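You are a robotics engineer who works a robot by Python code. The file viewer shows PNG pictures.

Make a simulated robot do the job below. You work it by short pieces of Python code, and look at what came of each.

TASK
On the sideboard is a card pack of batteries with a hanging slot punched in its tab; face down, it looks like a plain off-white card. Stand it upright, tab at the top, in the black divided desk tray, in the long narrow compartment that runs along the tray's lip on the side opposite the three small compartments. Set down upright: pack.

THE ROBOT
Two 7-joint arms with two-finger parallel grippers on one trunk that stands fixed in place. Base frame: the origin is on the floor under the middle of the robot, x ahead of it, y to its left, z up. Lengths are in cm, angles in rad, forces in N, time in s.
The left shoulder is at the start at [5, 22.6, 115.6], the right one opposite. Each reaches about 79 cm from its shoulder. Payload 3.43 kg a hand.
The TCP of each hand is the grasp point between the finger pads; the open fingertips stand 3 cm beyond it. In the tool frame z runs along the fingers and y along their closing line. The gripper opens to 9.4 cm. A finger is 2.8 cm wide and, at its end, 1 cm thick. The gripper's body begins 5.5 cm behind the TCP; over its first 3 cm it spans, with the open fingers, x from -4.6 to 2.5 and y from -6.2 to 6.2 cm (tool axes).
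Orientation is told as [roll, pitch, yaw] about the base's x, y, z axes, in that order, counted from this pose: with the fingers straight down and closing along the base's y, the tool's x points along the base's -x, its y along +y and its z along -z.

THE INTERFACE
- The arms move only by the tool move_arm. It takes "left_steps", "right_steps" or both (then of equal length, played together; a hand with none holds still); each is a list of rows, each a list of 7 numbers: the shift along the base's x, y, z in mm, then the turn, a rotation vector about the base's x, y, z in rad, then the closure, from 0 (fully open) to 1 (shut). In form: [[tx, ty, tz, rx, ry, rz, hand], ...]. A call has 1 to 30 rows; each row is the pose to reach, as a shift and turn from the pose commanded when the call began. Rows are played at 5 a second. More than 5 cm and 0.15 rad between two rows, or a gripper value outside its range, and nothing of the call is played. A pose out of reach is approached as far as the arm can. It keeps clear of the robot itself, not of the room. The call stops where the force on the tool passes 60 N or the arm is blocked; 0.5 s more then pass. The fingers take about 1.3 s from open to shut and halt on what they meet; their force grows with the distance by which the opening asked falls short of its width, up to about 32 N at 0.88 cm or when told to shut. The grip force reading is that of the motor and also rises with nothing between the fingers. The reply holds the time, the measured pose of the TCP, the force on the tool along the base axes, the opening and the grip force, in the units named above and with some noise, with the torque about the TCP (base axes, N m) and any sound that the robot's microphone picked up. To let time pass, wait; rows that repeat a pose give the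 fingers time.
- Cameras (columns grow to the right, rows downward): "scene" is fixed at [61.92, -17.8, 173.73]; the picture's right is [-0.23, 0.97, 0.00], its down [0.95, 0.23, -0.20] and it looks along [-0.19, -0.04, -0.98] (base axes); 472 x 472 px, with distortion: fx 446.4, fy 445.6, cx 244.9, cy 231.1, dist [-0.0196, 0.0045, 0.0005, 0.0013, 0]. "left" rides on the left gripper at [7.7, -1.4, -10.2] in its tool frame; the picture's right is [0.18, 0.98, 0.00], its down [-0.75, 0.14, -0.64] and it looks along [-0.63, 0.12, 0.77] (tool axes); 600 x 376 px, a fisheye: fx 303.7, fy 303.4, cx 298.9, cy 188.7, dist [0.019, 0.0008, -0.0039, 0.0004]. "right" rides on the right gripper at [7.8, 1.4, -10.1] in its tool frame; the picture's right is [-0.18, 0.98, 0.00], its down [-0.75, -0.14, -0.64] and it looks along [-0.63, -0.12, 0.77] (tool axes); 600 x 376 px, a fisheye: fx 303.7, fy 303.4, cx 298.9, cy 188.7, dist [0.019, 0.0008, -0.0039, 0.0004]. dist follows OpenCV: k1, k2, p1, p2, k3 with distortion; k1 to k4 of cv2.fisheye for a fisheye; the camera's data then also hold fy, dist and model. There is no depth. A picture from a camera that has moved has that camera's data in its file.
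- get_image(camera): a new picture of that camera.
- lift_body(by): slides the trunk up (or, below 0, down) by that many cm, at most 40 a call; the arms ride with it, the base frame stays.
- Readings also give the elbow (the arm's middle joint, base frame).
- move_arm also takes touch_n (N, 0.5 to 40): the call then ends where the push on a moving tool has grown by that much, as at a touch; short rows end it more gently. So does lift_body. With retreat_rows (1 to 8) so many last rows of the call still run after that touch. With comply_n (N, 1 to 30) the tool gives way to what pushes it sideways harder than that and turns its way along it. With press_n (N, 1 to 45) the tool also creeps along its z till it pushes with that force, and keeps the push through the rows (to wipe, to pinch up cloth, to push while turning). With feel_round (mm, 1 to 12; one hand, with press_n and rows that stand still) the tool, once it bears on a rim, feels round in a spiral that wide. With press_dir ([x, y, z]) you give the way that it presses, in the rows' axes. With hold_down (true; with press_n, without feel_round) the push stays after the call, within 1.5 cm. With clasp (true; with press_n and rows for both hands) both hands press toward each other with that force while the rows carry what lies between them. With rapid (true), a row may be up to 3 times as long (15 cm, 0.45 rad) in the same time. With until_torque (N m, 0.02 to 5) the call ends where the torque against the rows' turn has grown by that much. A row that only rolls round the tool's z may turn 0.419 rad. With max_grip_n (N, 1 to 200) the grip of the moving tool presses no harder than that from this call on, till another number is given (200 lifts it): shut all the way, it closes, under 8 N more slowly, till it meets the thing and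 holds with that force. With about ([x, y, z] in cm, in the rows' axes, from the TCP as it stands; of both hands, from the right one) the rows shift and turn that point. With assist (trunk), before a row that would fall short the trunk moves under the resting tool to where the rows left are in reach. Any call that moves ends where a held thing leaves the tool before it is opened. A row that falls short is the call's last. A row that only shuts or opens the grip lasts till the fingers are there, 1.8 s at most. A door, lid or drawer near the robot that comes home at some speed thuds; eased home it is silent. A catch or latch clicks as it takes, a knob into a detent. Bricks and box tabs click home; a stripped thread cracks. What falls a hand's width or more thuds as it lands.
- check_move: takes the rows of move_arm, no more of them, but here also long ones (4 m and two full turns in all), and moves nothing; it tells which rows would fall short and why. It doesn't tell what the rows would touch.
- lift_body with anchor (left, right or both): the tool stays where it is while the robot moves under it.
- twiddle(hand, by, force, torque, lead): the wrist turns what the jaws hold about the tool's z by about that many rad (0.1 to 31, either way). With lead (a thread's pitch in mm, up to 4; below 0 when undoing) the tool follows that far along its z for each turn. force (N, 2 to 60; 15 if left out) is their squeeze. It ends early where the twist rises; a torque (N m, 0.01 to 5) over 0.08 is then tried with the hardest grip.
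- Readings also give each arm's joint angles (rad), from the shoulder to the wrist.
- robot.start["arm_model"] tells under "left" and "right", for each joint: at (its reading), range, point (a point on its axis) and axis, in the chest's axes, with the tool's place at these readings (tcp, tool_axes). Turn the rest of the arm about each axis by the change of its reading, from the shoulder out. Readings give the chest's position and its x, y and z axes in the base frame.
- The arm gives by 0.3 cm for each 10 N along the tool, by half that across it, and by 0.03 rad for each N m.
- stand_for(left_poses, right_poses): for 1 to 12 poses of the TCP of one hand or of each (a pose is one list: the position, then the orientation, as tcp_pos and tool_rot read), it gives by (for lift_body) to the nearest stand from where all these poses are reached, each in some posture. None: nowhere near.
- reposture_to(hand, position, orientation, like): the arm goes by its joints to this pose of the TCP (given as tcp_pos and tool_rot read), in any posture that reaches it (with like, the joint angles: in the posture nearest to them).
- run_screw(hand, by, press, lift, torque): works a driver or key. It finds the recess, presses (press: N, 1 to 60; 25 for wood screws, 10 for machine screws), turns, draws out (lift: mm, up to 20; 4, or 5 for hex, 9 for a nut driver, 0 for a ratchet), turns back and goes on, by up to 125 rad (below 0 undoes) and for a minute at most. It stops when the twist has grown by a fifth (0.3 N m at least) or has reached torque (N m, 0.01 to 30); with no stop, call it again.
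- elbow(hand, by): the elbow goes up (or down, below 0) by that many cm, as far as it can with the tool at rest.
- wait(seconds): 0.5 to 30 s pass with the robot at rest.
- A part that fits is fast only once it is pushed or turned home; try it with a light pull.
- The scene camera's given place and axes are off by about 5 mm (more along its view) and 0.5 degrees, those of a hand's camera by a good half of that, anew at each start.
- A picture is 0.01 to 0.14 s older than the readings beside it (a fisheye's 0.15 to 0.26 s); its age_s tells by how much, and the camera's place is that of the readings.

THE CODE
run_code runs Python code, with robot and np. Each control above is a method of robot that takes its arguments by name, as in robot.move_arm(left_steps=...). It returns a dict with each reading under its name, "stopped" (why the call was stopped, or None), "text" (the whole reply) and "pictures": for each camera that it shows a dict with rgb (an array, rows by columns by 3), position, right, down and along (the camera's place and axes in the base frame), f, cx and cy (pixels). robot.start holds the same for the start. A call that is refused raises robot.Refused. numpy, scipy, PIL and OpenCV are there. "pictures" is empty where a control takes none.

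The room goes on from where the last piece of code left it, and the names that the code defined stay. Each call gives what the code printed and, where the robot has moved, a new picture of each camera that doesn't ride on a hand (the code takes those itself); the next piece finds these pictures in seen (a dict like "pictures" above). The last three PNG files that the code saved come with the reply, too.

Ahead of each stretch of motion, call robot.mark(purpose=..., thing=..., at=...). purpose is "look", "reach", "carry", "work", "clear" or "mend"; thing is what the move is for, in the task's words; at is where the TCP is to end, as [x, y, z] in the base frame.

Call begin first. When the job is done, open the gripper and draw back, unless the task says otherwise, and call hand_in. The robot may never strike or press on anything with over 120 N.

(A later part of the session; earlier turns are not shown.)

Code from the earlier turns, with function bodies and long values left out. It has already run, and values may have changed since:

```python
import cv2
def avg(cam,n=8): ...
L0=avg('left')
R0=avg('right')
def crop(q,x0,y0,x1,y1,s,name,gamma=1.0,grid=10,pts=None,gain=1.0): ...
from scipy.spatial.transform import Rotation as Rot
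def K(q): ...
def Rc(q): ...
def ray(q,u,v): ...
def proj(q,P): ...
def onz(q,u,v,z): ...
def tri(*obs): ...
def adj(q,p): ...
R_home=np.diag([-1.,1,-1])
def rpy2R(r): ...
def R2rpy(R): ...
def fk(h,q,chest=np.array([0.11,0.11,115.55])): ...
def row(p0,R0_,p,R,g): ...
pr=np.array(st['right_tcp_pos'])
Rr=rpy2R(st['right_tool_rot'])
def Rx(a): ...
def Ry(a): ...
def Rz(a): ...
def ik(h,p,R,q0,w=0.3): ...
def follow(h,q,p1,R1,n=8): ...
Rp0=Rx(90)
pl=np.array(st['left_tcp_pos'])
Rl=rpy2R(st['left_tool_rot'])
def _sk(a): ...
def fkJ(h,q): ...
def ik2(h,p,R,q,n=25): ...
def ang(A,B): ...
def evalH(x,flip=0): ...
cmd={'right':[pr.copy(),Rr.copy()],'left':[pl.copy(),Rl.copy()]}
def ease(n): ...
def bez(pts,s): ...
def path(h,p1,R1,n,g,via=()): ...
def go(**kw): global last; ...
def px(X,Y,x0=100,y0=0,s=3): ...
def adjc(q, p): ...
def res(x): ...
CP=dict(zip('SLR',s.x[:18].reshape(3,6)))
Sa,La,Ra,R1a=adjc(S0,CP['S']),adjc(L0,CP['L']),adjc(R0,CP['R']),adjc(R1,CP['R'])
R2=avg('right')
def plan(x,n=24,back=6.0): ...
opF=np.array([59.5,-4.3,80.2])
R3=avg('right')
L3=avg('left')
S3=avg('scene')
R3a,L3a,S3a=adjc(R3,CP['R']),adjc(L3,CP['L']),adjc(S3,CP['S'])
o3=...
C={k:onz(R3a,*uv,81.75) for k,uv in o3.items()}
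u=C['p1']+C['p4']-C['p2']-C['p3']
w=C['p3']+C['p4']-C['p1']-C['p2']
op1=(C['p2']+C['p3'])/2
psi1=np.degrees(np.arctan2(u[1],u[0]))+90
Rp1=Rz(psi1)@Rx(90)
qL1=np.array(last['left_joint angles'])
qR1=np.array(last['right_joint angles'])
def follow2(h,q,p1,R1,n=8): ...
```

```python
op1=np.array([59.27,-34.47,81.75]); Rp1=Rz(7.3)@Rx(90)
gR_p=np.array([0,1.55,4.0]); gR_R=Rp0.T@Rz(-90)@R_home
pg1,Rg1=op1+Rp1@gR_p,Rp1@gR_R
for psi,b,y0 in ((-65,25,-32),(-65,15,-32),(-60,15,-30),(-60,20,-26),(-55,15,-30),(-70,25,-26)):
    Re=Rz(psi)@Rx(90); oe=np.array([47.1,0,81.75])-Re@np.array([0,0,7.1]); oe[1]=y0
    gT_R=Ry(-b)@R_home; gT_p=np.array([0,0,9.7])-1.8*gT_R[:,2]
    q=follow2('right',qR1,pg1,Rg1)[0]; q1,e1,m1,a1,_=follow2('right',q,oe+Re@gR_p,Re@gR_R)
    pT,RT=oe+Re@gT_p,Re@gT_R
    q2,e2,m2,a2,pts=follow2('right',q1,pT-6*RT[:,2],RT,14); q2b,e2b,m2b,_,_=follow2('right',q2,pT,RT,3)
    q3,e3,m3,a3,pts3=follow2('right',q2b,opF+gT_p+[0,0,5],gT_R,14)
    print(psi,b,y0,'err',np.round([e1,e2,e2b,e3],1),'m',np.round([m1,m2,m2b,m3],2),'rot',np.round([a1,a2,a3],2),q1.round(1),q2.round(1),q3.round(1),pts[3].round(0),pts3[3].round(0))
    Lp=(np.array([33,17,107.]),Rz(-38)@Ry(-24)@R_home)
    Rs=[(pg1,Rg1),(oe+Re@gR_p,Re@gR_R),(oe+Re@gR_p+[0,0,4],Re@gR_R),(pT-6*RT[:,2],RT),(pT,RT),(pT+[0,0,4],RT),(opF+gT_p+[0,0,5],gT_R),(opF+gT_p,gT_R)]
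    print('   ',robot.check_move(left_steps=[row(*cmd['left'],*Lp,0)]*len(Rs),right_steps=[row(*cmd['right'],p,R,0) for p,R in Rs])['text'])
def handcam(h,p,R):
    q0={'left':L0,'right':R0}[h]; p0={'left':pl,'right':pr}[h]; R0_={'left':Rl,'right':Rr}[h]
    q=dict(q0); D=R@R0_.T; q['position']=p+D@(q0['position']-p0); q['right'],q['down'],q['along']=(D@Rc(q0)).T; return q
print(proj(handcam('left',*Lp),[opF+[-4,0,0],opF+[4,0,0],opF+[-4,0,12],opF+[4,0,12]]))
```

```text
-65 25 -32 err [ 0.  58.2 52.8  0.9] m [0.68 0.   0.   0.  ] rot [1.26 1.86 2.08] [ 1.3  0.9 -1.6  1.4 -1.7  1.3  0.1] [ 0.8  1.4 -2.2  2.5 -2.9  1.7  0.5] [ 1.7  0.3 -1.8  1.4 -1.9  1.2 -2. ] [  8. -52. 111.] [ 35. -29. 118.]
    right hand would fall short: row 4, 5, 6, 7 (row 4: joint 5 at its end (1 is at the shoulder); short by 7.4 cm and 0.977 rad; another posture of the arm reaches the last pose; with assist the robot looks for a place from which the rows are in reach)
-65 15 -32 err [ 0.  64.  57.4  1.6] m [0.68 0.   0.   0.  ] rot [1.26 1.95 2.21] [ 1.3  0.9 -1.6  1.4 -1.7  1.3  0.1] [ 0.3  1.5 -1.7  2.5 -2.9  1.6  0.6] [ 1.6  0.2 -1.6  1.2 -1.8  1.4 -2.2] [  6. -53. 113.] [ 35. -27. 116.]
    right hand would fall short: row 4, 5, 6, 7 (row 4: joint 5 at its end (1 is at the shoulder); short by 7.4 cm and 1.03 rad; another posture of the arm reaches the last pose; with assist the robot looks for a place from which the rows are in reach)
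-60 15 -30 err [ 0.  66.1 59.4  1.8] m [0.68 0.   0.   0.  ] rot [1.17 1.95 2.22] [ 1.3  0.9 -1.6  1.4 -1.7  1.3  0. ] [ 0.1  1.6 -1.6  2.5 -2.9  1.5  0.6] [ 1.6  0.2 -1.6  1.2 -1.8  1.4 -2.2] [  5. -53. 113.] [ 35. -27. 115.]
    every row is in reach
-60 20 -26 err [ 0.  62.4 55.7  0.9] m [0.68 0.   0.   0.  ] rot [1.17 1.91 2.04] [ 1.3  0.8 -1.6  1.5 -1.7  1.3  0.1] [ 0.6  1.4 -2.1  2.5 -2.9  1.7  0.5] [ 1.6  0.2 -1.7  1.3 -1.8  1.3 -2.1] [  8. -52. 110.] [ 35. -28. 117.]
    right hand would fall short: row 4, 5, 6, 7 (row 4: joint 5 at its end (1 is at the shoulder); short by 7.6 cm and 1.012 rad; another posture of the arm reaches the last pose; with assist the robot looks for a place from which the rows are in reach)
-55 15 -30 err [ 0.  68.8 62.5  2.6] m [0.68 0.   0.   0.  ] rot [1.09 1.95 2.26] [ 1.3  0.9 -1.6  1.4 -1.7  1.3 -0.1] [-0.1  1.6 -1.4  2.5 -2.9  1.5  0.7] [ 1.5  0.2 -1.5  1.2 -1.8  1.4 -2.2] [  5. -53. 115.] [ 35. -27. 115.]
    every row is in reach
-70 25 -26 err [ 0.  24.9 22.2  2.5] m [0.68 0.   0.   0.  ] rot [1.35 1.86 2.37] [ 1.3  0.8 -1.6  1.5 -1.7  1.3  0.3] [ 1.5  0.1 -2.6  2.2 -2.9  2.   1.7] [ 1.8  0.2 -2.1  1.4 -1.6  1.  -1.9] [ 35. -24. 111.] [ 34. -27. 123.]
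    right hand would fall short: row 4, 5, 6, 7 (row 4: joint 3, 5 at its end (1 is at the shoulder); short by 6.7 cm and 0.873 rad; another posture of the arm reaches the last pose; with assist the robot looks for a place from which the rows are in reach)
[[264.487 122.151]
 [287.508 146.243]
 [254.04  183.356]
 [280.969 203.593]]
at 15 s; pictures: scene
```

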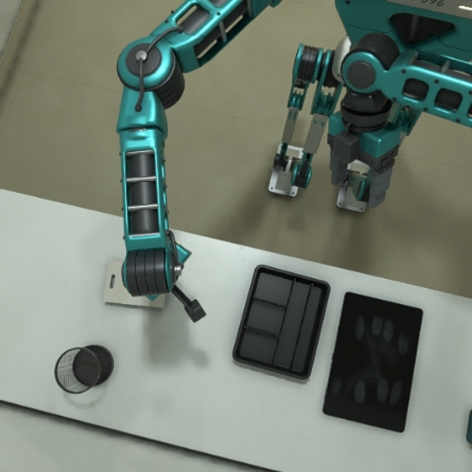

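```python
def box(lo,hi,n=4): return np.array(np.meshgrid(*[np.linspace(a,b,n) for a,b in zip(lo,hi)])).reshape(3,-1).T
def hand_pts(op):
    h=op/2; P=[box([-1.4,s*h,1],[1.4,s*(h+1.1),3]) for s in (1,-1)]+[box([-1.6,s*h,-5.5],[1.6,s*(h+2),1],6) for s in (1,-1)]
    P+=[box([-4.6,-6.2,-12],[2.6,6.2,-5.5]),box([5.8,-0.6,-13],[10,3.4,-8.5]),box([-4.5,-4.5,-23],[4.5,4.5,-12])]
    return np.vstack(P)
def dbox(P,lo,hi): return np.linalg.norm(np.maximum(np.maximum(np.array(lo)-P,P-np.array(hi)),0),axis=1).min()
def clear(p,R,op,o,Rp):
    P=hand_pts(op)@R.T+p
    return round(dbox(P,[47,-100,0],[100,100,80]),1),round(dbox((P-o)@Rp,[-4.25,-0.1,0],[4.25,0,12.45]),1)
def poses(p0,R0_,p1,R1,ss,via=()):
    rv=Rot.from_matrix(R1@R0_.T).as_rotvec()
    return [(bez([p0,*via,p1],s),Rot.from_rotvec(rv*s).as_matrix()@R0_) for s in ss]
def seq(psi,b,y0):
    Re=Rz(psi)@Rx(90); oe=np.array([47.1,0,81.75])-Re@np.array([0,0,7.1]); oe[1]=y0
    gT_R=Ry(-b)@R_home; gT_p=np.array([-0.3,0,10.4])-1.6*gT_R[:,2]
    pe,Rge=oe+Re@gR_p,Re@gR_R; pT,RT=oe+Re@gT_p,Re@gT_R; pp=pT-5.5*RT[:,2]
    A=poses(pe+[0,0,2.5],Rge,pp,RT,np.linspace(0,1,10),via=[pe+[-3,-1,7],pp+[-2,-1,6]])
    B=poses(pT+[0,0,1],RT,opF+gT_p+[0,0,4.5],gT_R,np.linspace(0,1,10),via=[pT+[0,0,14],opF+gT_p+[-3,-8,8]])
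    return Re,oe,[(pg1,Rg1),(pe,Rge)]+A+[(pT,RT)]+B+[(opF+gT_p,gT_R)],A,B,pT,RT
for psi,b,y0 in ((-60,10,-32),(-60,10,-36),(-55,15,-34),(-55,10,-34),(-50,10,-34),(-55,5,-34),(-60,0,-34),(-50,15,-36)):
    Re,oe,Rs,A,B,pT,RT=seq(psi,b,y0)
    print(psi,b,y0,pT,robot.check_move(left_steps=[row(*cmd['left'],*Lp,0)]*len(Rs),right_steps=[row(*cmd['right'],p,R,0) for p,R in Rs])['text'])
    print('   ',np.array([clear(p,R,o,oe,Re) for (p,R),o in zip(A,np.linspace(9.4,3.5,10))]+[clear(pT,RT,3.5,oe,Re)]).T.tolist(), ik2('right',pT,RT,[0.3,0.3,-0.3,1.5,-0.3,0.2,-1.5])[:3])
```

```text
-60 10 -32 [ 42.589 -37.487  81.75 ] every row is in reach
    [[2.8, 3.4, 4.0, 4.7, 5.6, 6.4, 7.1, 7.2, 7.0, 6.3, 1.1], [1.1, 1.5, 1.4, 1.2, 0.8, 0.9, 1.1, 1.8, 2.2, 2.4, 1.7]] (array([-0.108,  0.008,  0.743,  1.595, -1.466,  1.093, -3.002]), np.float64(5.880862741865059), np.float64(0.0))
-60 10 -36 [ 42.589 -41.487  81.75 ] right hand would fall short: row 8, 9, 10, 11, 12, 13, 14, 15, 16, 17 (row 8: joint 5 at its end (1 is at the shoulder); short by 1.1 cm and 0.105 rad; another posture of the arm reaches the last pose; with assist the robot looks for a place from which the rows are in reach)
    [[2.8, 3.4, 4.0, 4.7, 5.6, 6.4, 7.1, 7.2, 7.0, 6.3, 1.1], [1.1, 1.5, 1.4, 1.2, 0.8, 0.9, 1.1, 1.8, 2.2, 2.4, 1.7]] (array([-0.045,  0.079,  0.825,  1.489, -1.462,  1.179, -3.002]), np.float64(5.9818203929128915), np.float64(0.0))
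-55 15 -34 [ 42.721 -40.267  81.75 ] right hand would fall short: row 8, 9, 10, 11, 12, 13, 14, 15, 16, 17 (row 8: joint 5 at its end (1 is at the shoulder); short by 1.0 cm and 0.105 rad; another posture of the arm reaches the last pose; with assist the robot looks for a place from which the rows are in reach)
    [[2.8, 3.5, 4.1, 4.9, 5.7, 6.4, 7.0, 7.1, 6.9, 6.1, 1.0], [1.1, 1.5, 1.4, 1.2, 0.8, 0.8, 0.9, 1.7, 2.0, 2.3, 1.7]] (array([-0.062,  0.058,  0.799,  1.52 , -1.463,  1.151, -3.002]), np.float64(5.919047064565398), np.float64(0.0))
-55 10 -34 [ 42.775 -40.396  81.75 ] right hand would fall short: row 9, 10, 11, 12, 13, 14, 15, 16, 17, 18, 19, 20, 21 (row 9: joint 3, 5 at its end (1 is at the shoulder); short by 2.1 cm and 0.227 rad; another posture of the arm reaches the last pose; with assist the robot looks for a place from which the rows are in reach)
    [[2.8, 3.5, 4.2, 4.9, 5.7, 6.4, 6.8, 6.9, 6.6, 5.9, 0.9], [1.1, 1.5, 1.4, 1.2, 0.8, 0.9, 1.1, 1.8, 2.2, 2.4, 1.7]] (array([-0.032,  0.107,  0.804,  1.457, -1.454,  1.247, -3.002]), np.float64(6.069093327136143), np.float64(0.0))
-50 10 -34 [ 42.994 -41.255  81.75 ] right hand would fall short: row 9, 10, 11, 12, 13, 14, 15, 16, 17, 18, 19, 20, 21, 22, 23, 24 (row 9: joint 3, 5 at its end (1 is at the shoulder); short by 1.0 cm and 0.105 rad; another posture of the arm reaches the last pose; with assist the robot looks for a place from which the rows are in reach)
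    [[2.8, 3.6, 4.3, 5.1, 5.8, 6.2, 6.5, 6.5, 6.2, 5.5, 0.7], [1.1, 1.5, 1.4, 1.2, 0.8, 0.9, 1.0, 1.8, 2.2, 2.4, 1.7]] (array([ 0.016,  0.174,  0.811,  1.359, -1.447,  1.352, -3.002]), np.float64(6.478072764193573), np.float64(0.0))
-55 5 -34 [ 42.839 -40.519  81.75 ] right hand would fall short: row 9, 10, 11, 12, 13, 14, 15, 16, 17, 18, 19, 20, 21, 22, 23, 24 (row 9: joint 3, 5 at its end (1 is at the shoulder); short by 1.6 cm and 0.175 rad; another posture of the arm reaches the last pose; with assist the robot looks for a place from which the rows are in reach)
    [[2.8, 3.5, 4.2, 4.9, 5.7, 6.2, 6.6, 6.6, 6.3, 5.6, 0.9], [1.1, 1.5, 1.4, 1.2, 0.8, 0.9, 1.2, 1.9, 2.3, 2.5, 1.7]] (array([ 0.001,  0.157,  0.802,  1.387, -1.446,  1.34 , -3.002]), np.float64(6.3436499754670965), np.float64(0.0))
-60 0 -34 [ 42.706 -39.74   81.75 ] right hand would fall short: row 9, 10, 11, 12, 13, 14, 15, 16, 17, 18, 19, 20, 21, 22, 23, 24 (row 9: joint 3, 5 at its end (1 is at the shoulder); short by 2.1 cm and 0.244 rad; another posture of the arm reaches the last pose; with assist the robot looks for a place from which the rows are in reach)
    [[2.8, 3.5, 4.1, 4.8, 5.6, 6.2, 6.6, 6.7, 6.5, 5.8, 1.0], [1.1, 1.5, 1.4, 1.2, 0.9, 1.0, 1.3, 2.0, 2.4, 2.6, 1.7]] (array([-0.014,  0.14 ,  0.791,  1.415, -1.446,  1.326, -3.002]), np.float64(6.223865261818118), np.float64(0.0))
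-50 15 -36 [ 42.929 -43.131  81.75 ] right hand would fall short: row 9, 10, 11, 12, 13, 14, 15, 16, 17, 18, 19, 20, 21 (row 9: joint 3, 5 at its end (1 is at the shoulder); short by 0.9 cm and 0.105 rad; another posture of the arm reaches the last pose; with assist the robot looks for a place from which the rows are in reach)
    [[2.8, 3.6, 4.3, 5.0, 5.8, 6.4, 6.7, 6.8, 6.5, 5.7, 0.8], [1.1, 1.5, 1.4, 1.2, 0.8, 0.8, 0.9, 1.6, 2.0, 2.3, 1.7]] (array([ 0.015,  0.164,  0.848,  1.366, -1.454,  1.299, -3.002]), np.float64(6.438745332421955), np.float64(0.0))
at 15 s; pictures: scene
```

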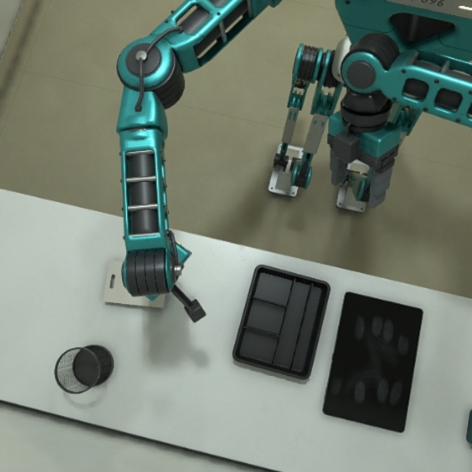

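```python
def wrapa(a): return (a+np.pi)%(2*np.pi)-np.pi
def arm_sol(h,p,R,q3,q0=None):
    # solve with joint 3 fixed; wrist unlimited, returned with q6>0
    W=p-19*R[:,2]; q=np.array([0.8,0.6,q3,1.4,-1.5,1.0,0.]) if q0 is None else np.array(q0); q[2]=q3
    for it in range(25):
        P,Q,J,pts=fkJ(h,q); e=W-pts[5]
        if np.linalg.norm(e)<0.01: break
        Jw=np.cross(J[3:,[0,1,3]].T/30,pts[5]-pts[[0,1,3]]).T
        d=np.linalg.solve(Jw.T@Jw+np.eye(3),Jw.T@e); q[[0,1,3]]+=d*min(1,0.4/np.abs(d).max())
    q[4:]=[0,0.5,0]; P,Q,J,pts=fkJ(h,q); a5=J[3:,4]/30; f=-a5
    z=R[:,2]; z0=Q[:,2]; v0=z0-f*(z0@f); v=z-f*(z@f)
    q[5]=np.arccos(z@f); q[4]=np.arctan2(np.cross(v0,v)@a5,v0@v)
    P,Q,J,pts=fkJ(h,q); a7=J[3:,6]/30; q[6]=np.arctan2(np.cross(Q[:,0],R[:,0])@a7,Q[:,0]@R[:,0])
    P,Q,J,pts=fkJ(h,q)
    return q,np.linalg.norm(P-p),pts[3]
Re,oe,Rs,A,B,pT,RT=seq(-60,10,-32)
for i in (0,2,4,6,9):
    print('A',i,A[i][0],A[i][1][:,2])
    for q3 in (-2,-1.5,-1,-0.5,0,0.5,1): print('   ',*[np.round(v,2) for v in arm_sol('right',*A[i],q3)])
print('pinch')
for q3 in (-2,-1.5,-1,-0.5,0,0.5,1): print('   ',*[np.round(v,2) for v in arm_sol('right',pT,RT,q3)])
```

```text
A 0 [ 49.785 -34.     85.8  ] [ 0.  0. -1.]
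    [ 1.62  0.92 -2.    1.45 -1.49  1.95 -0.02] 14.23 [ 24.95 -45.55 115.67]
    [ 1.29  0.96 -1.5   1.45 -1.71  1.75 -0.02] 6.78 [ 23.52 -46.14 110.33]
    [ 0.96  0.89 -1.    1.45 -1.94  1.55 -0.08] 0.98 [ 22.46 -45.04 104.78]
    [ 0.7   0.69 -0.5   1.45 -2.27  1.31 -0.25] 9.9 [ 21.93 -41.16  98.39]
    [ 0.6   0.33  0.    1.45 -2.84  1.09 -0.84] 17.62 [ 22.91 -32.24  92.86]
    [ 0.7  -0.09  0.5   1.45  2.72  1.12 -1.24] 16.71 [ 26.05 -20.67  93.51]
    [ 0.96 -0.36  1.    1.45  2.18  1.36 -1.39] 7.84 [ 29.51 -13.19  99.86]
A 2 [ 46.784 -35.196  87.795] [ 0.354 -0.082 -0.931]
    [ 1.65  1.2  -2.    1.9  -2.01  2.12  0.21] 19.74 [ 17.85 -50.11 115.69]
    [ 1.23  1.23 -1.5   1.9  -2.08  1.98  0.03] 15.21 [ 16.6  -50.38 111.65]
    [ 0.82  1.18 -1.    1.9  -2.16  1.85 -0.08] 10.33 [ 15.52 -49.86 107.33]
    [ 0.46  1.   -0.5   1.9  -2.31  1.65 -0.23] 2.96 [ 14.43 -47.44 100.86]
    [ 0.3   0.51  0.    1.9  -2.7   1.34 -0.69] 8.75 [ 14.77 -37.38  90.83]
    [ 0.46 -0.14  0.5   1.9   2.88  1.27 -1.39] 11.22 [ 20.21 -19.05  89.32]
    [ 0.82 -0.51  1.    1.9   2.44  1.51 -1.82] 2.2 [25.83 -9.03 97.72]
A 4 [ 42.736 -36.979  87.938] [ 0.67  -0.066 -0.739]
    [ 1.48  1.49 -2.    2.18 -2.68  2.35  1.52] 26.73 [  9.25 -52.6  114.36]
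    [ 1.    1.5  -1.5   2.18 -2.67  2.33  1.29] 26.27 [  8.72 -52.61 113.42]
    [ 0.52  1.49 -1.    2.18 -2.65  2.32  0.89] 25.75 [  8.18 -52.58 112.4 ]
    [ 0.06  1.43 -0.5   2.18 -2.63  2.28  0.05] 24.68 [  7.2  -52.39 110.42]
    [-0.23  1.05  0.    2.18 -2.59  2.07 -0.68] 18.31 [  3.65 -48.84 100.43]
    [ 0.06  0.01  0.5   2.18 -2.89  1.6  -1.45] 0.98 [  8.81 -23.79  85.35]
    [ 0.52 -0.48  1.    2.18  3.04  1.54 -2.13] 1.08 [19.91 -9.87 92.1 ]
A 6 [ 39.07  -38.643  86.467] [ 0.887  0.046 -0.46 ]
    [ 1.14  1.63 -2.    2.16  2.44  2.54  1.89] 31.39 [  4.74 -52.89 114.81]
    [ 0.63  1.63 -1.5   2.16  2.42  2.52  1.83] 30.95 [  5.41 -52.9  115.38]
    [ 0.11  1.64 -1.    2.16  2.4   2.5   1.78] 30.44 [  6.16 -52.88 115.99]
    [-0.44  1.69 -0.5   2.16  2.37  2.45  1.68] 29.21 [  7.86 -52.73 117.29]
    [-0.76  1.36  0.    2.16  2.62  2.6   2.27] 30.62 [  2.23 -52.17 109.58]
    [-0.44  0.29  0.5   2.16 -2.33  2.33 -1.58] 26.16 [ -5.51 -32.05  88.67]
    [ 0.11 -0.32  1.    2.16 -2.45  1.73 -2.3 ] 6.11 [  9.32 -14.53  86.45]
A 9 [ 37.42  -39.369  81.75 ] [0.94  0.342 0.   ]
    [ 0.77  1.36 -2.    1.65  1.39  1.96  1.46] 14.38 [ 10.22 -51.76 109.07]
    [ 0.34  1.37 -1.5   1.65  1.3   2.05  1.49] 17.41 [  7.91 -51.85 108.14]
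    [-0.08  1.34 -1.    1.65  1.19  2.14  1.53] 20.4 [  5.54 -51.68 107.  ]
    [-0.45  1.23 -0.5   1.65  1.    2.28  1.57] 24.63 [  1.95 -50.78 104.85]
    [-0.62  0.89  0.    1.65  0.36  2.51  1.44] 30.66 [ -4.44 -46.04  98.83]
    [-0.45  0.3   0.5   1.65 -0.93  2.32  1.85] 25.86 [ -5.68 -32.46  88.89]
    [-0.08 -0.1   1.    1.65 -1.55  1.79  3.09] 8.21 [  3.86 -21.17  85.15]
pinch
    [ 0.87  1.26 -2.    1.6   1.46  2.05  1.47] 17.65 [ 12.91 -50.86 107.85]
    [ 0.47  1.29 -1.5   1.6   1.33  2.17  1.52] 21.54 [  9.98 -51.04 106.26]
    [ 0.08  1.25 -1.    1.6   1.18  2.3   1.56] 25.17 [  7.06 -50.7  104.35]
    [-0.26  1.11 -0.5   1.6   0.89  2.46  1.56] 29.57 [  3.12 -49.18 101.09]
    [-0.41  0.75  0.    1.6   0.01  2.63  1.18] 33.22 [ -1.9  -43.11  94.31]
    [-0.26  0.22  0.5   1.6  -1.17  2.3   2.22] 25.43 [ -0.7  -29.93  86.61]
    [ 0.08 -0.15  1.    1.6  -1.7   1.8   3.08] 8.64 [  8.5  -19.67  85.42]
at 15 s; pictures: none, as the robot has not moved
```

```python
def arm_sol(h,p,R,q3,q0=None):
    W=p-19*R[:,2]; q=np.array([0.8,0.6,q3,1.4,-1.5,1.0,0.]) if q0 is None else np.array(q0); q[2]=q3
    for it in range(25):
        P,Q,J,pts=fkJ(h,q); e=W-pts[5]
        if np.linalg.norm(e)<0.01: break
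        Jw=np.cross(J[3:,[0,1,3]].T/30,pts[5]-pts[[0,1,3]]).T
        d=np.linalg.solve(Jw.T@Jw+np.eye(3),Jw.T@e); q[[0,1,3]]+=d*min(1,0.4/np.abs(d).max())
    q[4:]=[0,0.5,0]; P,Q,J,pts=fkJ(h,q); a5=J[3:,4]/30; f=a5*(1 if h=='right' else -1)
    z=R[:,2]; z0=Q[:,2]; v0=z0-f*(z0@f); v=z-f*(z@f)
    q[5]=np.arccos(z@f); q[4]=np.arctan2(np.cross(v0,v)@a5,v0@v)
    P,Q,J,pts=fkJ(h,q); a7=J[3:,6]/30; q[6]=np.arctan2(np.cross(Q[:,0],R[:,0])@a7,Q[:,0]@R[:,0])
    P,Q,J,pts=fkJ(h,q)
    return q,np.linalg.norm(P-p),pts[3]
for i in (0,2,4,6,9):
    print('A',i,A[i][0],A[i][1][:,2])
    for q3 in (-2,-1.5,-1,-0.5,0,0.5): print('   ',*[np.round(v,2) for v in arm_sol('right',*A[i],q3)])
print('pinch')
for q3 in (-2,-1.5,-1,-0.5,0,0.5): print('   ',*[np.round(v,2) for v in arm_sol('right',pT,RT,q3)])
for i in (2,4,6,9):
    print('B',i,B[i][0],B[i][1][:,2])
    for q3 in (-2,-1.5,-1,-0.5,0,0.5): print('   ',*[np.round(v,2) for v in arm_sol('right',*B[i],q3)])
```

```text
A 0 [ 49.785 -34.     85.8  ] [ 0.  0. -1.]
    [ 1.62  0.92 -2.    1.45 -1.49  1.19 -0.02] 0.01 [ 24.95 -45.55 115.67]
    [ 1.29  0.96 -1.5   1.45 -1.71  1.39 -0.02] 0.01 [ 23.52 -46.14 110.33]
    [ 0.96  0.89 -1.    1.45 -1.94  1.6  -0.08] 0.01 [ 22.46 -45.04 104.78]
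    [ 0.7   0.69 -0.5   1.45 -2.27  1.83 -0.22] 0.02 [ 21.93 -41.16  98.39]
    [ 0.6   0.33  0.    1.45 -2.84  2.05 -0.57] 0.02 [ 22.91 -32.24  92.86]
    [ 0.7  -0.09  0.5   1.45  2.72  2.03 -1.07] 0.02 [ 26.05 -20.67  93.51]
A 2 [ 46.784 -35.196  87.795] [ 0.354 -0.082 -0.931]
    [ 1.65  1.2  -2.    1.9  -2.01  1.02  0.1 ] 0.01 [ 17.85 -50.11 115.69]
    [ 1.23  1.23 -1.5   1.9  -2.08  1.16  0.02] 0.01 [ 16.6  -50.38 111.65]
    [ 0.82  1.18 -1.    1.9  -2.16  1.3  -0.07] 0.02 [ 15.52 -49.86 107.33]
    [ 0.46  1.   -0.5   1.9  -2.31  1.49 -0.23] 0.01 [ 14.43 -47.44 100.86]
    [ 0.3   0.51  0.    1.9  -2.7   1.8  -0.64] 0.02 [ 14.77 -37.38  90.83]
    [ 0.46 -0.14  0.5   1.9   2.88  1.87 -1.36] 0.02 [ 20.21 -19.05  89.32]
A 4 [ 42.736 -36.979  87.938] [ 0.67  -0.066 -0.739]
    [ 1.48  1.49 -2.    2.18 -2.68  0.79  0.2 ] 0.01 [  9.25 -52.6  114.36]
    [ 1.    1.5  -1.5   2.18 -2.67  0.81  0.15] 0.01 [  8.72 -52.61 113.42]
    [ 0.52  1.49 -1.    2.18 -2.65  0.83  0.1 ] 0.01 [  8.18 -52.58 112.4 ]
    [ 0.06  1.43 -0.5   2.18 -2.63  0.86  0.01] 0.01 [  7.2  -52.39 110.42]
    [-0.23  1.05  0.    2.18 -2.59  1.07 -0.41] 0.0 [  3.65 -48.84 100.43]
    [ 0.06  0.01  0.5   2.18 -2.89  1.54 -1.45] 0.01 [  8.81 -23.79  85.35]
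A 6 [ 39.07  -38.643  86.467] [ 0.887  0.046 -0.46 ]
    [ 1.14  1.63 -2.    2.16  2.44  0.6   0.84] 0.01 [  4.74 -52.89 114.81]
    [ 0.63  1.63 -1.5   2.16  2.42  0.62  0.88] 0.01 [  5.41 -52.9  115.38]
    [ 0.11  1.64 -1.    2.16  2.4   0.64  0.92] 0.01 [  6.16 -52.88 115.99]
    [-0.44  1.69 -0.5   2.16  2.37  0.69  1.01] 0.02 [  7.86 -52.73 117.29]
    [-0.76  1.36  0.    2.16  2.62  0.55  0.5 ] 2.11 [  2.23 -52.17 109.58]
    [-0.44  0.29  0.5   2.16 -2.33  0.81 -1.65] 0.01 [ -5.51 -32.05  88.67]
A 9 [ 37.42  -39.369  81.75 ] [0.94  0.342 0.   ]
    [ 0.77  1.36 -2.    1.65  1.39  1.18  1.41] 0.01 [ 10.22 -51.76 109.07]
    [ 0.34  1.37 -1.5   1.65  1.3   1.09  1.44] 0.01 [  7.91 -51.85 108.14]
    [-0.08  1.34 -1.    1.65  1.19  1.    1.47] 0.01 [  5.54 -51.68 107.  ]
    [-0.45  1.23 -0.5   1.65  1.    0.87  1.56] 0.01 [  1.95 -50.78 104.85]
    [-0.62  0.89  0.    1.65  0.36  0.63  1.97] 0.0 [ -4.44 -46.04  98.83]
    [-0.45  0.3   0.5   1.65 -0.93  0.82  2.89] 0.0 [ -5.68 -32.46  88.89]
pinch
    [ 0.87  1.26 -2.    1.6   1.46  1.09  1.4 ] 0.01 [ 12.91 -50.86 107.85]
    [ 0.47  1.29 -1.5   1.6   1.33  0.97  1.43] 0.01 [  9.98 -51.04 106.26]
    [ 0.08  1.25 -1.    1.6   1.18  0.85  1.48] 0.01 [  7.06 -50.7  104.35]
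    [-0.26  1.11 -0.5   1.6   0.89  0.68  1.62] 0.01 [  3.12 -49.18 101.09]
    [-0.41  0.75  0.    1.6   0.01  0.51  2.24] 0.0 [ -1.9  -43.11  94.31]
    [-0.26  0.22  0.5   1.6  -1.17  0.84  3.01] 0.0 [ -0.7  -29.93  86.61]
B 2 [ 44.304 -34.221  90.154] [ 0.839  0.459 -0.291]
    [ 1.28  1.54 -2.    1.95  1.31  0.36  1.31] 0.0 [  7.47 -52.77 113.99]
    [ 0.79  1.54 -1.5   1.95  1.29  0.34  1.32] 0.0 [  7.21 -52.77 113.69]
    [ 0.3   1.54 -1.    1.95  1.26  0.33  1.33] 0.0 [  6.93 -52.77 113.37]
    [-0.18  1.52 -0.5   1.95  1.22  0.3   1.37] 0.0 [  6.39 -52.74 112.71]
    [-0.52  1.3   0.    1.95  0.24  0.13  2.2 ] 0.0 [  2.78 -51.7  107.39]
    [-0.17  0.33  0.5   1.95 -1.79  1.04 -2.71] 0.01 [  1.89 -33.16  87.23]
B 4 [ 48.412 -26.282  95.059] [ 0.675  0.46  -0.576]
    [ 1.65  1.36 -2.    2.06 -2.03  0.32 -1.61] 0.01 [ 13.25 -51.79 115.4 ]
    [ 1.2   1.38 -1.5   2.06 -1.98  0.4  -1.72] 0.01 [ 12.42 -51.89 112.89]
    [ 0.76  1.35 -1.    2.06 -1.96  0.49 -1.81] 0.01 [ 11.65 -51.7  110.19]
    [ 0.35  1.22 -0.5   2.06 -1.95  0.65 -1.93] 0.01 [ 10.62 -50.67 105.52]
    [ 0.13  0.75  0.    2.06 -2.07  1.11 -2.21] 0.01 [ 10.04 -43.17  93.79]
    [ 0.35 -0.07  0.5   2.06 -2.52  1.78 -2.78] 0.01 [ 17.12 -21.33  87.59]
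B 6 [ 53.354 -16.46   97.51 ] [ 0.474  0.345 -0.81 ]
    [ 1.84  0.87 -2.    1.84 -1.72  0.72 -1.75] 0.01 [ 25.58 -44.51 120.25]
    [ 1.45  0.92 -1.5   1.84 -1.86  0.97 -1.83] 0.01 [ 25.09 -45.31 113.23]
    [ 1.07  0.83 -1.    1.84 -2.    1.22 -1.93] 0.01 [ 24.62 -43.79 106.  ]
    [ 0.74  0.57 -0.5   1.84 -2.24  1.54 -2.13] 0.01 [ 24.13 -37.91  97.48]
    [ 0.6   0.02  0.    1.84 -2.74  1.89 -2.59] 0.01 [ 23.95 -23.16  91.64]
    [ 0.74 -0.52  0.5   1.84  2.89  1.93  3.07] 0.01 [24.54 -8.05 97.04]
B 9 [58.922 -4.3   96.676] [ 0.174  0.    -0.985]
    [ 1.79  0.13 -2.    1.05 -1.31  1.23 -2.27] 0.01 [ 34.95 -24.44 121.3 ]
    [ 1.53  0.17 -1.5   1.06 -1.77  1.5  -2.26] 0.01 [ 35.37 -25.69 114.47]
    [ 1.28  0.09 -1.    1.05 -2.24  1.74 -2.37] 0.01 [ 34.55 -23.47 107.84]
    [ 1.09 -0.12 -0.5   1.05 -2.8   1.91 -2.62] 0.01 [ 32.54 -17.92 103.13]
    [ 1.01 -0.4   0.    1.06  2.86  1.92 -2.94] 0.01 [ 29.92 -10.62 102.44]
    [ 1.09 -0.65  0.5   1.05  2.34  1.78  3.11] 0.01 [ 27.83  -4.78 105.61]
at 15 s; pictures: none, as the robot has not moved
```

```python
def flipw(q): q=q.copy(); q[4]=wrapa(q[4]+np.pi); q[5]=-q[5]; q[6]=wrapa(q[6]+np.pi); return q
def jposes(h,qa,qb,p0,R0_,p1,R1,ss,via=(),sr=None):
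    out=[]; q=np.array(qa,float)
    def solve(s,t,q):
        p=bez([p0,*via,p1],s); q=q.copy(); q[[2,4,5,6]]=(qa+(qb-qa)*t)[[2,4,5,6]]
        for it in range(40):
            P,Q,J,_=fkJ(h,q); e=p-P
            if np.linalg.norm(e)<0.005: break
            Jw=J[:3][:,[0,1,3]]; q[[0,1,3]]+=np.linalg.solve(Jw.T@Jw+2*np.eye(3),Jw.T@e)
        return p,Q,q
    ea=Rot.from_matrix(R0_@solve(0,0,qa)[1].T).as_rotvec(); eb=Rot.from_matrix(R1@solve(1,1,qb)[1].T).as_rotvec()
    for s,t in zip(ss,ss if sr is None else sr):
        p,Q,q=solve(s,t,q); out.append((p,Rot.from_rotvec(ea*(1-t)+eb*t).as_matrix()@Q))
    return out
psi,b,y0=-60,15,-32
Re=Rz(psi)@Rx(90); oe=np.array([47.1,0,81.75])-Re@np.array([0,0,7.1]); oe[1]=y0
gT_R=Ry(-b)@R_home; gT_p=np.array([-0.2,0,10.4])-1.6*gT_R[:,2]
pe,Rge=oe+Re@gR_p,Re@gR_R; pT,RT=oe+Re@gT_p,Re@gT_R; pp=pT-5.5*RT[:,2]
qa=arm_sol('right',pe+[0,0,2.5],Rge,-1.4)[0]; qb=flipw(arm_sol('right',pp,RT,-1.4)[0]); qc=flipw(arm_sol('right',pT,RT,-1.4)[0]); qd=arm_sol('right',opF+gT_p+[0,0,4.5],gT_R,-1.5)[0]
print(qa,qb,qc,qd,sep='\n')
A=jposes('right',qa,qb,pe+[0,0,2.5],Rge,pp,RT,np.linspace(0,1,12),via=[pe+[-3,-1,8],pp+[-2,-2,7]])
B=jposes('right',qc,qd,pT,RT,opF+gT_p+[0,0,4.5],gT_R,np.linspace(0,1,12),via=[pT+[0,0,14],opF+gT_p+[-3,-8,8]])
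Rs=[(pg1,Rg1),(pe,Rge)]+A+B+[(opF+gT_p,gT_R)]
print(robot.check_move(left_steps=[row(*cmd['left'],*Lp,0)]*len(Rs),right_steps=[row(*cmd['right'],p,R,0) for p,R in Rs])['text'])
print(np.array([clear(p,R,o,oe,Re) for (p,R),o in zip(A,np.linspace(9.4,3.5,12))]+[clear(pT,RT,3.5,oe,Re)]).T)
print(sum(ang(a[1],b_[1]) for a,b_ in zip(A,A[1:])),sum(ang(a[1],b_[1]) for a,b_ in zip(B,B[1:])))
print(pg1,pe,pT,cmd)
```

```text
[ 1.22   0.953 -1.4    1.451 -1.758  1.431 -0.029]
[ 0.241  1.363 -1.4    1.708 -1.734 -1.094 -1.826]
[ 0.377  1.276 -1.4    1.644 -1.697 -0.963 -1.836]
[ 1.519  0.216 -1.5    1.166 -1.854  1.453 -2.186]
right hand would fall short: row 22, 23, 24, 25, 26 (row 22: joint 3, 7 at its end (1 is at the shoulder); short by 3.0 cm and 0.14 rad; another posture of the arm reaches the last pose; with assist the robot looks for a place from which the rows are in reach)
[[2.8 3.9 4.8 5.5 6.1 6.7 7.2 7.5 7.7 7.6 7.2 6.5 1.1]
 [1.1 1.9 2.3 2.3 2.1 1.8 1.8 2.2 2.4 2.5 2.3 2.3 1.7]]
2.1668542886671776 1.9415114280992762
[ 59.778 -38.438  83.3  ] [ 49.785 -34.     83.3  ] [ 42.597 -37.441  81.75 ] {'right': [array([ 55.89, -33.07,  94.42]), array([[ 0.405,  0.9  , -0.162],
       [ 0.904, -0.421, -0.077],
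       [-0.138, -0.116, -0.984]])], 'left': [array([ 36.29,  -4.92, 105.99]), array([[-0.738,  0.449,  0.504],
       [ 0.615,  0.755,  0.228],
       [-0.278,  0.478, -0.833]])]}
at 15 s; pictures: scene
```

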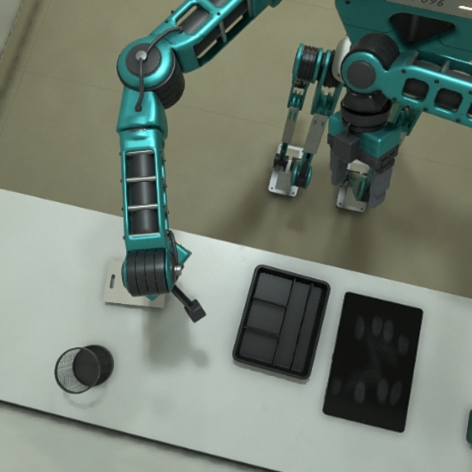

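```python
def bias(A,deg,ss=None):
    ss=np.linspace(0,1,len(A)) if ss is None else ss
    return [(p,Rz(deg*np.sin(np.pi*s))@R) for (p,R),s in zip(A,ss)]
for da in (-15,0,15):
    for db in (-20,-10,0,10,20):
        Rs=[(pg1,Rg1),(pe,Rge)]+bias(A,da)+bias(B,db)+[(opF+gT_p,gT_R)]
        print(da,db,robot.check_move(left_steps=[row(*cmd['left'],*Lp,0)]*len(Rs),right_steps=[row(*cmd['right'],p,R,0) for p,R in Rs])['text'][:170])
```

```text
-15 -20 every row is in reach
-15 -10 every row is in reach
-15 0 every row is in reach
-15 10 right hand would fall short: row 22, 23, 24, 25, 26, 27 (row 22: joint 3, 5 at its end (1 is at the shoulder); short by 3.3 cm and 0.157 rad; another posture of the arm r
-15 20 right hand would fall short: row 21, 22, 23, 24, 25, 26, 27 (row 21: joint 3, 5 at its end (1 is at the shoulder); short by 3.4 cm and 0.157 rad; another posture of the a
0 -20 right hand would fall short: row 20, 21, 22, 23, 24, 25, 26, 27 (row 20: joint 3, 7 at its end (1 is at the shoulder); short by 2.3 cm and 0.07 rad; another posture of th
0 -10 right hand would fall short: row 21, 22, 23, 24, 25, 26, 27 (row 21: joint 3, 7 at its end (1 is at the shoulder); short by 4.7 cm and 0.192 rad; another posture of the a
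0 0 right hand would fall short: row 22, 23, 24, 25, 26 (row 22: joint 3, 7 at its end (1 is at the shoulder); short by 3.0 cm and 0.14 rad; another posture of the arm reache
0 10 right hand would fall short: row 22, 23, 24, 25, 26, 27 (row 22: joint 3, 5 at its end (1 is at the shoulder); short by 3.3 cm and 0.157 rad; another posture of the arm r
0 20 right hand would fall short: row 21, 22, 23, 24, 25, 26, 27 (row 21: joint 3, 5 at its end (1 is at the shoulder); short by 3.4 cm and 0.157 rad; another posture of the a
15 -20 right hand would fall short: row 14, 15, 16 (row 14: joint 7 at its end (1 is at the shoulder); short by 0.8 cm and 0.14 rad; another posture of the arm reaches the last 
15 -10 right hand would fall short: row 14, 15, 16 (row 14: joint 7 at its end (1 is at the shoulder); short by 0.8 cm and 0.14 rad; another posture of the arm reaches the last 
15 0 right hand would fall short: row 14, 15, 16 (row 14: joint 7 at its end (1 is at the shoulder); short by 0.8 cm and 0.14 rad; another posture of the arm reaches the last 
15 10 right hand would fall short: row 14, 15, 16 (row 14: joint 7 at its end (1 is at the shoulder); short by 0.8 cm and 0.14 rad; another posture of the arm reaches the last 
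15 20 right hand would fall short: row 14, 15, 16 (row 14: joint 7 at its end (1 is at the shoulder); short by 0.8 cm and 0.14 rad; another posture of the arm reaches the last
at 15 s; pictures: scene
```

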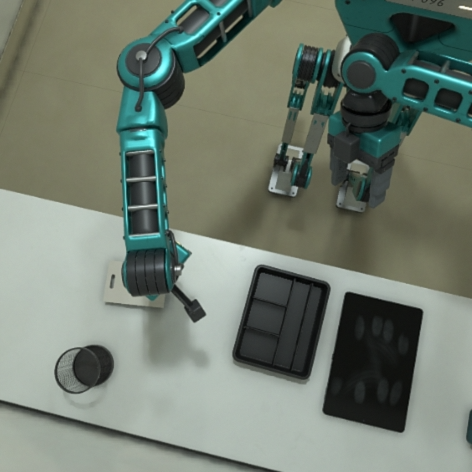

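```python
def go(**kw):
    global last
    r=robot.move_arm(**kw); last=r
    for h in ('left','right'):
        if h+'_steps' in kw:
            if r['stopped']: cmd[h]=[np.array(r[h+'_tcp_pos']),rpy2R(r[h+'_tool_rot'])]
            else:
                w=np.array(kw[h+'_steps'][-1]); cmd[h]=[cmd[h][0]+w[:3]/10,Rot.from_rotvec(w[3:6]).as_matrix()@cmd[h][1]]
    print('\n'.join(l for l in r['text'].split('\n') if ('left_steps' in kw or not l.startswith('left')) and not l.startswith(('chest axes','trunk')))); return r
n=12
rr=path('right',pg1+[0,0,2.8],Rg1,n,0,via=[pg1+[0,0,9]]); ll=path('left',*Lp,n,0)
c=robot.check_move(left_steps=ll,right_steps=rr); print(c['text'])
if c['text']=='every row is in reach':
    robot.mark(purpose='mend',thing='card pack of batteries',at=[float(v) for v in pg1])
    go(left_steps=ll,right_steps=rr)
    R4=avg('right'); L4=avg('left')
    crop(R4,100,0,500,280,3,'a.png',grid=20); crop(L4,0,0,600,376,2,'b.png',grid=50)
```

```text
every row is in reach
clock: 17.6
left_tcp_pos: [33.01, 17.07, 107.12]
left_tool_rot: [-0.003, -0.421, -0.663]
left_contact_force: [-0.2, 0.0, -0.4]
left_torque: [-0.03, -0.06, 0.0]
left_opening: 9.33
left_gripper_force: 0.0
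left_joint angles: [1.85, 1.161, -1.459, 2.463, -1.47, 1.379, -2.466]
left_elbow: [18.23, 49.48, 119.59]
right_tcp_pos: [59.78, -38.15, 86.07]
right_tool_rot: [-0.003, 0.004, -1.443]
right_contact_force: [-0.2, -0.7, 0.1]
right_torque: [-0.02, -0.02, -0.02]
right_opening: 9.39
right_gripper_force: 0.1
right_joint angles: [1.339, 0.588, -1.438, 0.639, -1.684, 1.419, -1.651]
right_elbow: [30.76, -37.91, 109.79]
left joints allow a turn about the tool's z of: [0.524, -5.411]
right joints allow a turn about the tool's z of: [4.538, -1.222]
chest position: [0.11, 0.11, 115.51]
at 18 s; pictures: scene, a.png, b.png
```

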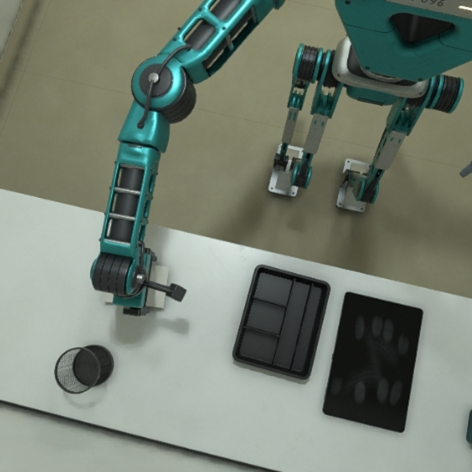

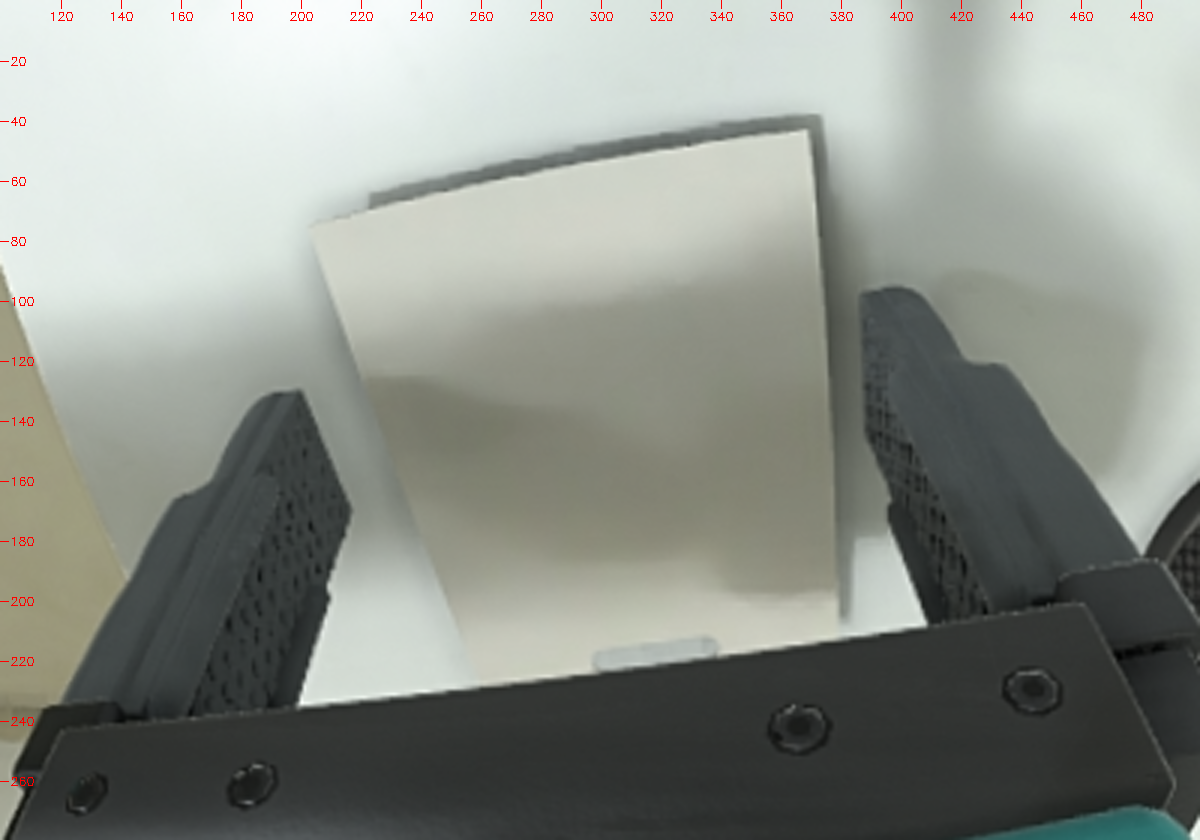

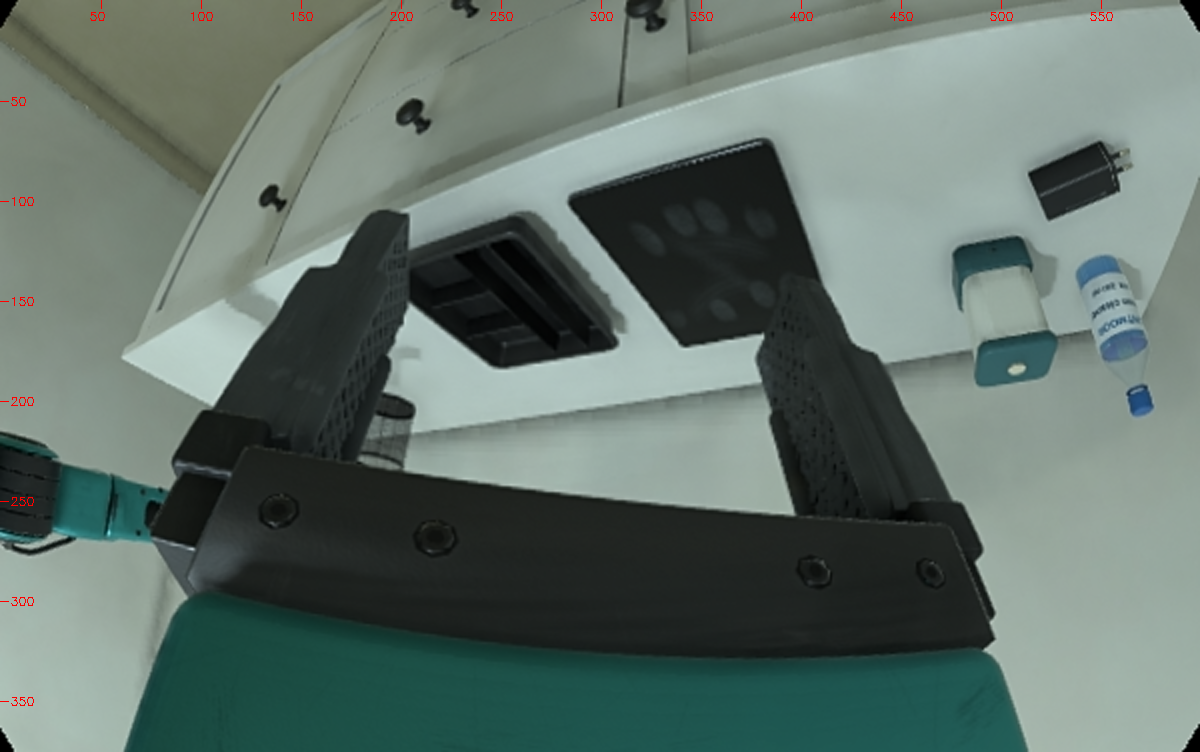

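```python
R4a=adjc(R4,CP['R'])
tp=np.array(last['right_tcp_pos']); tR=rpy2R(last['right_tool_rot'])
print(R4['position'],handcam('right',tp,tR)['position'])
c2=onz(R4a,*px(309,226),81.75); c3=onz(R4a,*px(808,129),81.75); print(c2,c3,tR.T@(c2-tp),tR.T@(c3-tp))
e1=onz(R4a,*px(440,580),81.75); e2=onz(R4a,*px(837,580),81.75); print(tR.T@(e1-tp),tR.T@(e2-tp))
off=np.mean([(tR.T@(c-tp))[1] for c in (c2,c3,e1,e2)]); print('off',off)
if abs(off)<0.3:
    cmd['right']=[tp.copy(),cmd['right'][1]]
    tgt=tp+off*tR[:,1]-0.2*tR[:,0]; tgt[2]=83.3
    r=go(right_steps=path('right',tgt,Rg1,5,0),touch_n=5)
    if not r['stopped']:
        r=go(right_steps=[[0,0,0,0,0,0,1]],max_grip_n=18)
    R5=avg('right',4); crop(R5,100,0,500,280,3,'a.png',grid=20)
```

```text
[ 60.24 -30.45  96.2 ] [ 60.44  -30.354  96.216]
[ 55.139 -35.099  81.75 ] [ 63.463 -34.012  81.75 ] [ 3.601 -4.201  4.347] [3.617 4.193 4.322]
[-4.436 -4.207  4.315] [-5.996  4.184  4.284]
off -0.007734328171202565
clock: 19.3
right_tcp_pos: [59.8, -38.49, 83.36]
right_tool_rot: [-0.003, 0.003, -1.445]
right_contact_force: [-0.7, 0.2, 0.1]
right_torque: [0.0, 0.0, 0.01]
right_opening: 9.39
right_gripper_force: 0.0
right_joint angles: [1.297, 0.541, -1.436, 0.539, -1.681, 1.368, -1.703]
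right_elbow: [30.91, -36.45, 108.79]
right joints allow a turn about the tool's z of: [4.712, -1.222]
chest position: [0.11, 0.11, 115.52]
clock: 20.3
right_tcp_pos: [59.8, -38.48, 83.36]
right_tool_rot: [-0.003, 0.003, -1.445]
right_contact_force: [-0.2, -0.6, -0.2]
right_mean force: [-0.07, -0.11, -0.22]
right_torque: [-0.04, 0.02, -0.01]
right_opening: 8.45
right_gripper_force: 15.1
right_joint angles: [1.297, 0.541, -1.436, 0.539, -1.681, 1.367, -1.703]
right_elbow: [30.91, -36.45, 108.79]
right joints allow a turn about the tool's z of: [4.712, -1.222]
chest position: [0.11, 0.11, 115.52]
at 20 s; pictures: scene, a.png
```

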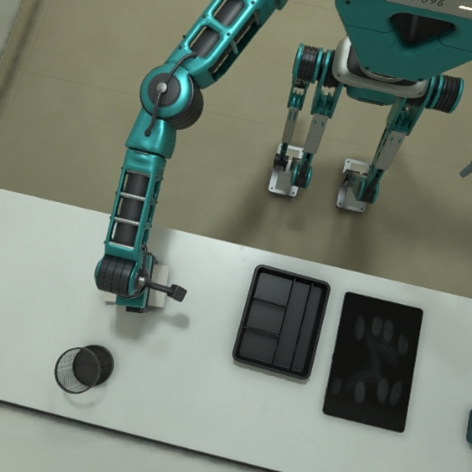

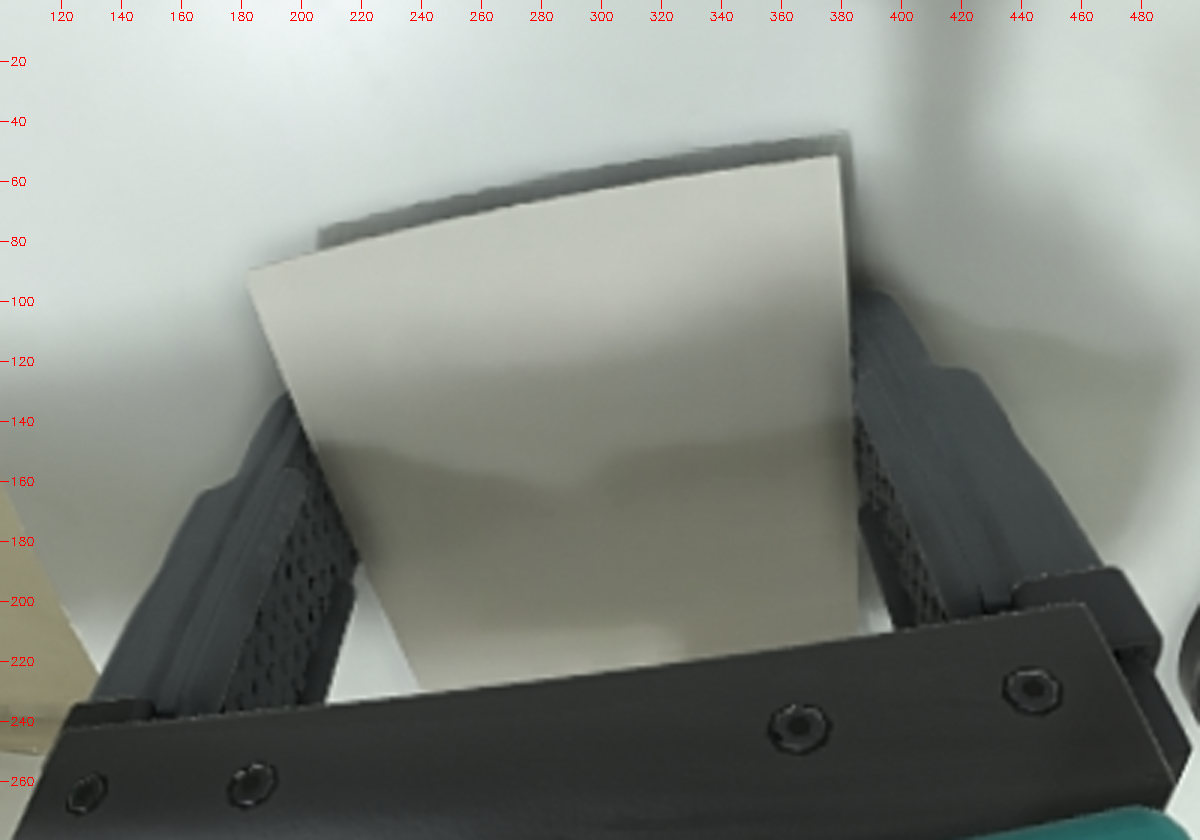

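```python
tgt=pe+[0.1,0.1,0]
rows=path('right',tgt,Rge,14,1,via=[(cmd['right'][0]+tgt)/2+[0,0,0.3]])
c=robot.check_move(right_steps=rows); print(c['text'])
if c['text']=='every row is in reach':
    robot.mark(purpose='work',thing='card pack of batteries',at=[float(v) for v in tgt])
    go(right_steps=rows)
    R6=avg('right',4); crop(R6,100,0,500,280,3,'a.png',grid=20)
    S6=avg('scene',4); crop(S6,110,170,240,300,7,'b.png',grid=20)
    L6=avg('left',4); crop(L6,90,110,230,230,7,'c.png',grid=20)
```

```text
every row is in reach
clock: 23.5
right_tcp_pos: [49.89, -34.13, 83.29]
right_tool_rot: [-0.001, 0.002, -2.615]
right_contact_force: [0.5, -0.5, 0.2]
right_torque: [-0.01, -0.01, 0.01]
right_opening: 8.44
right_gripper_force: 16.3
right_joint angles: [1.187, 0.932, -1.422, 1.408, -1.77, 1.37, -0.047]
right_elbow: [23.37, -45.74, 108.46]
right joints allow a turn about the tool's z of: [2.967, -2.967]
chest position: [0.11, 0.11, 115.52]
at 24 s; pictures: scene, a.png, b.png, c.png
```

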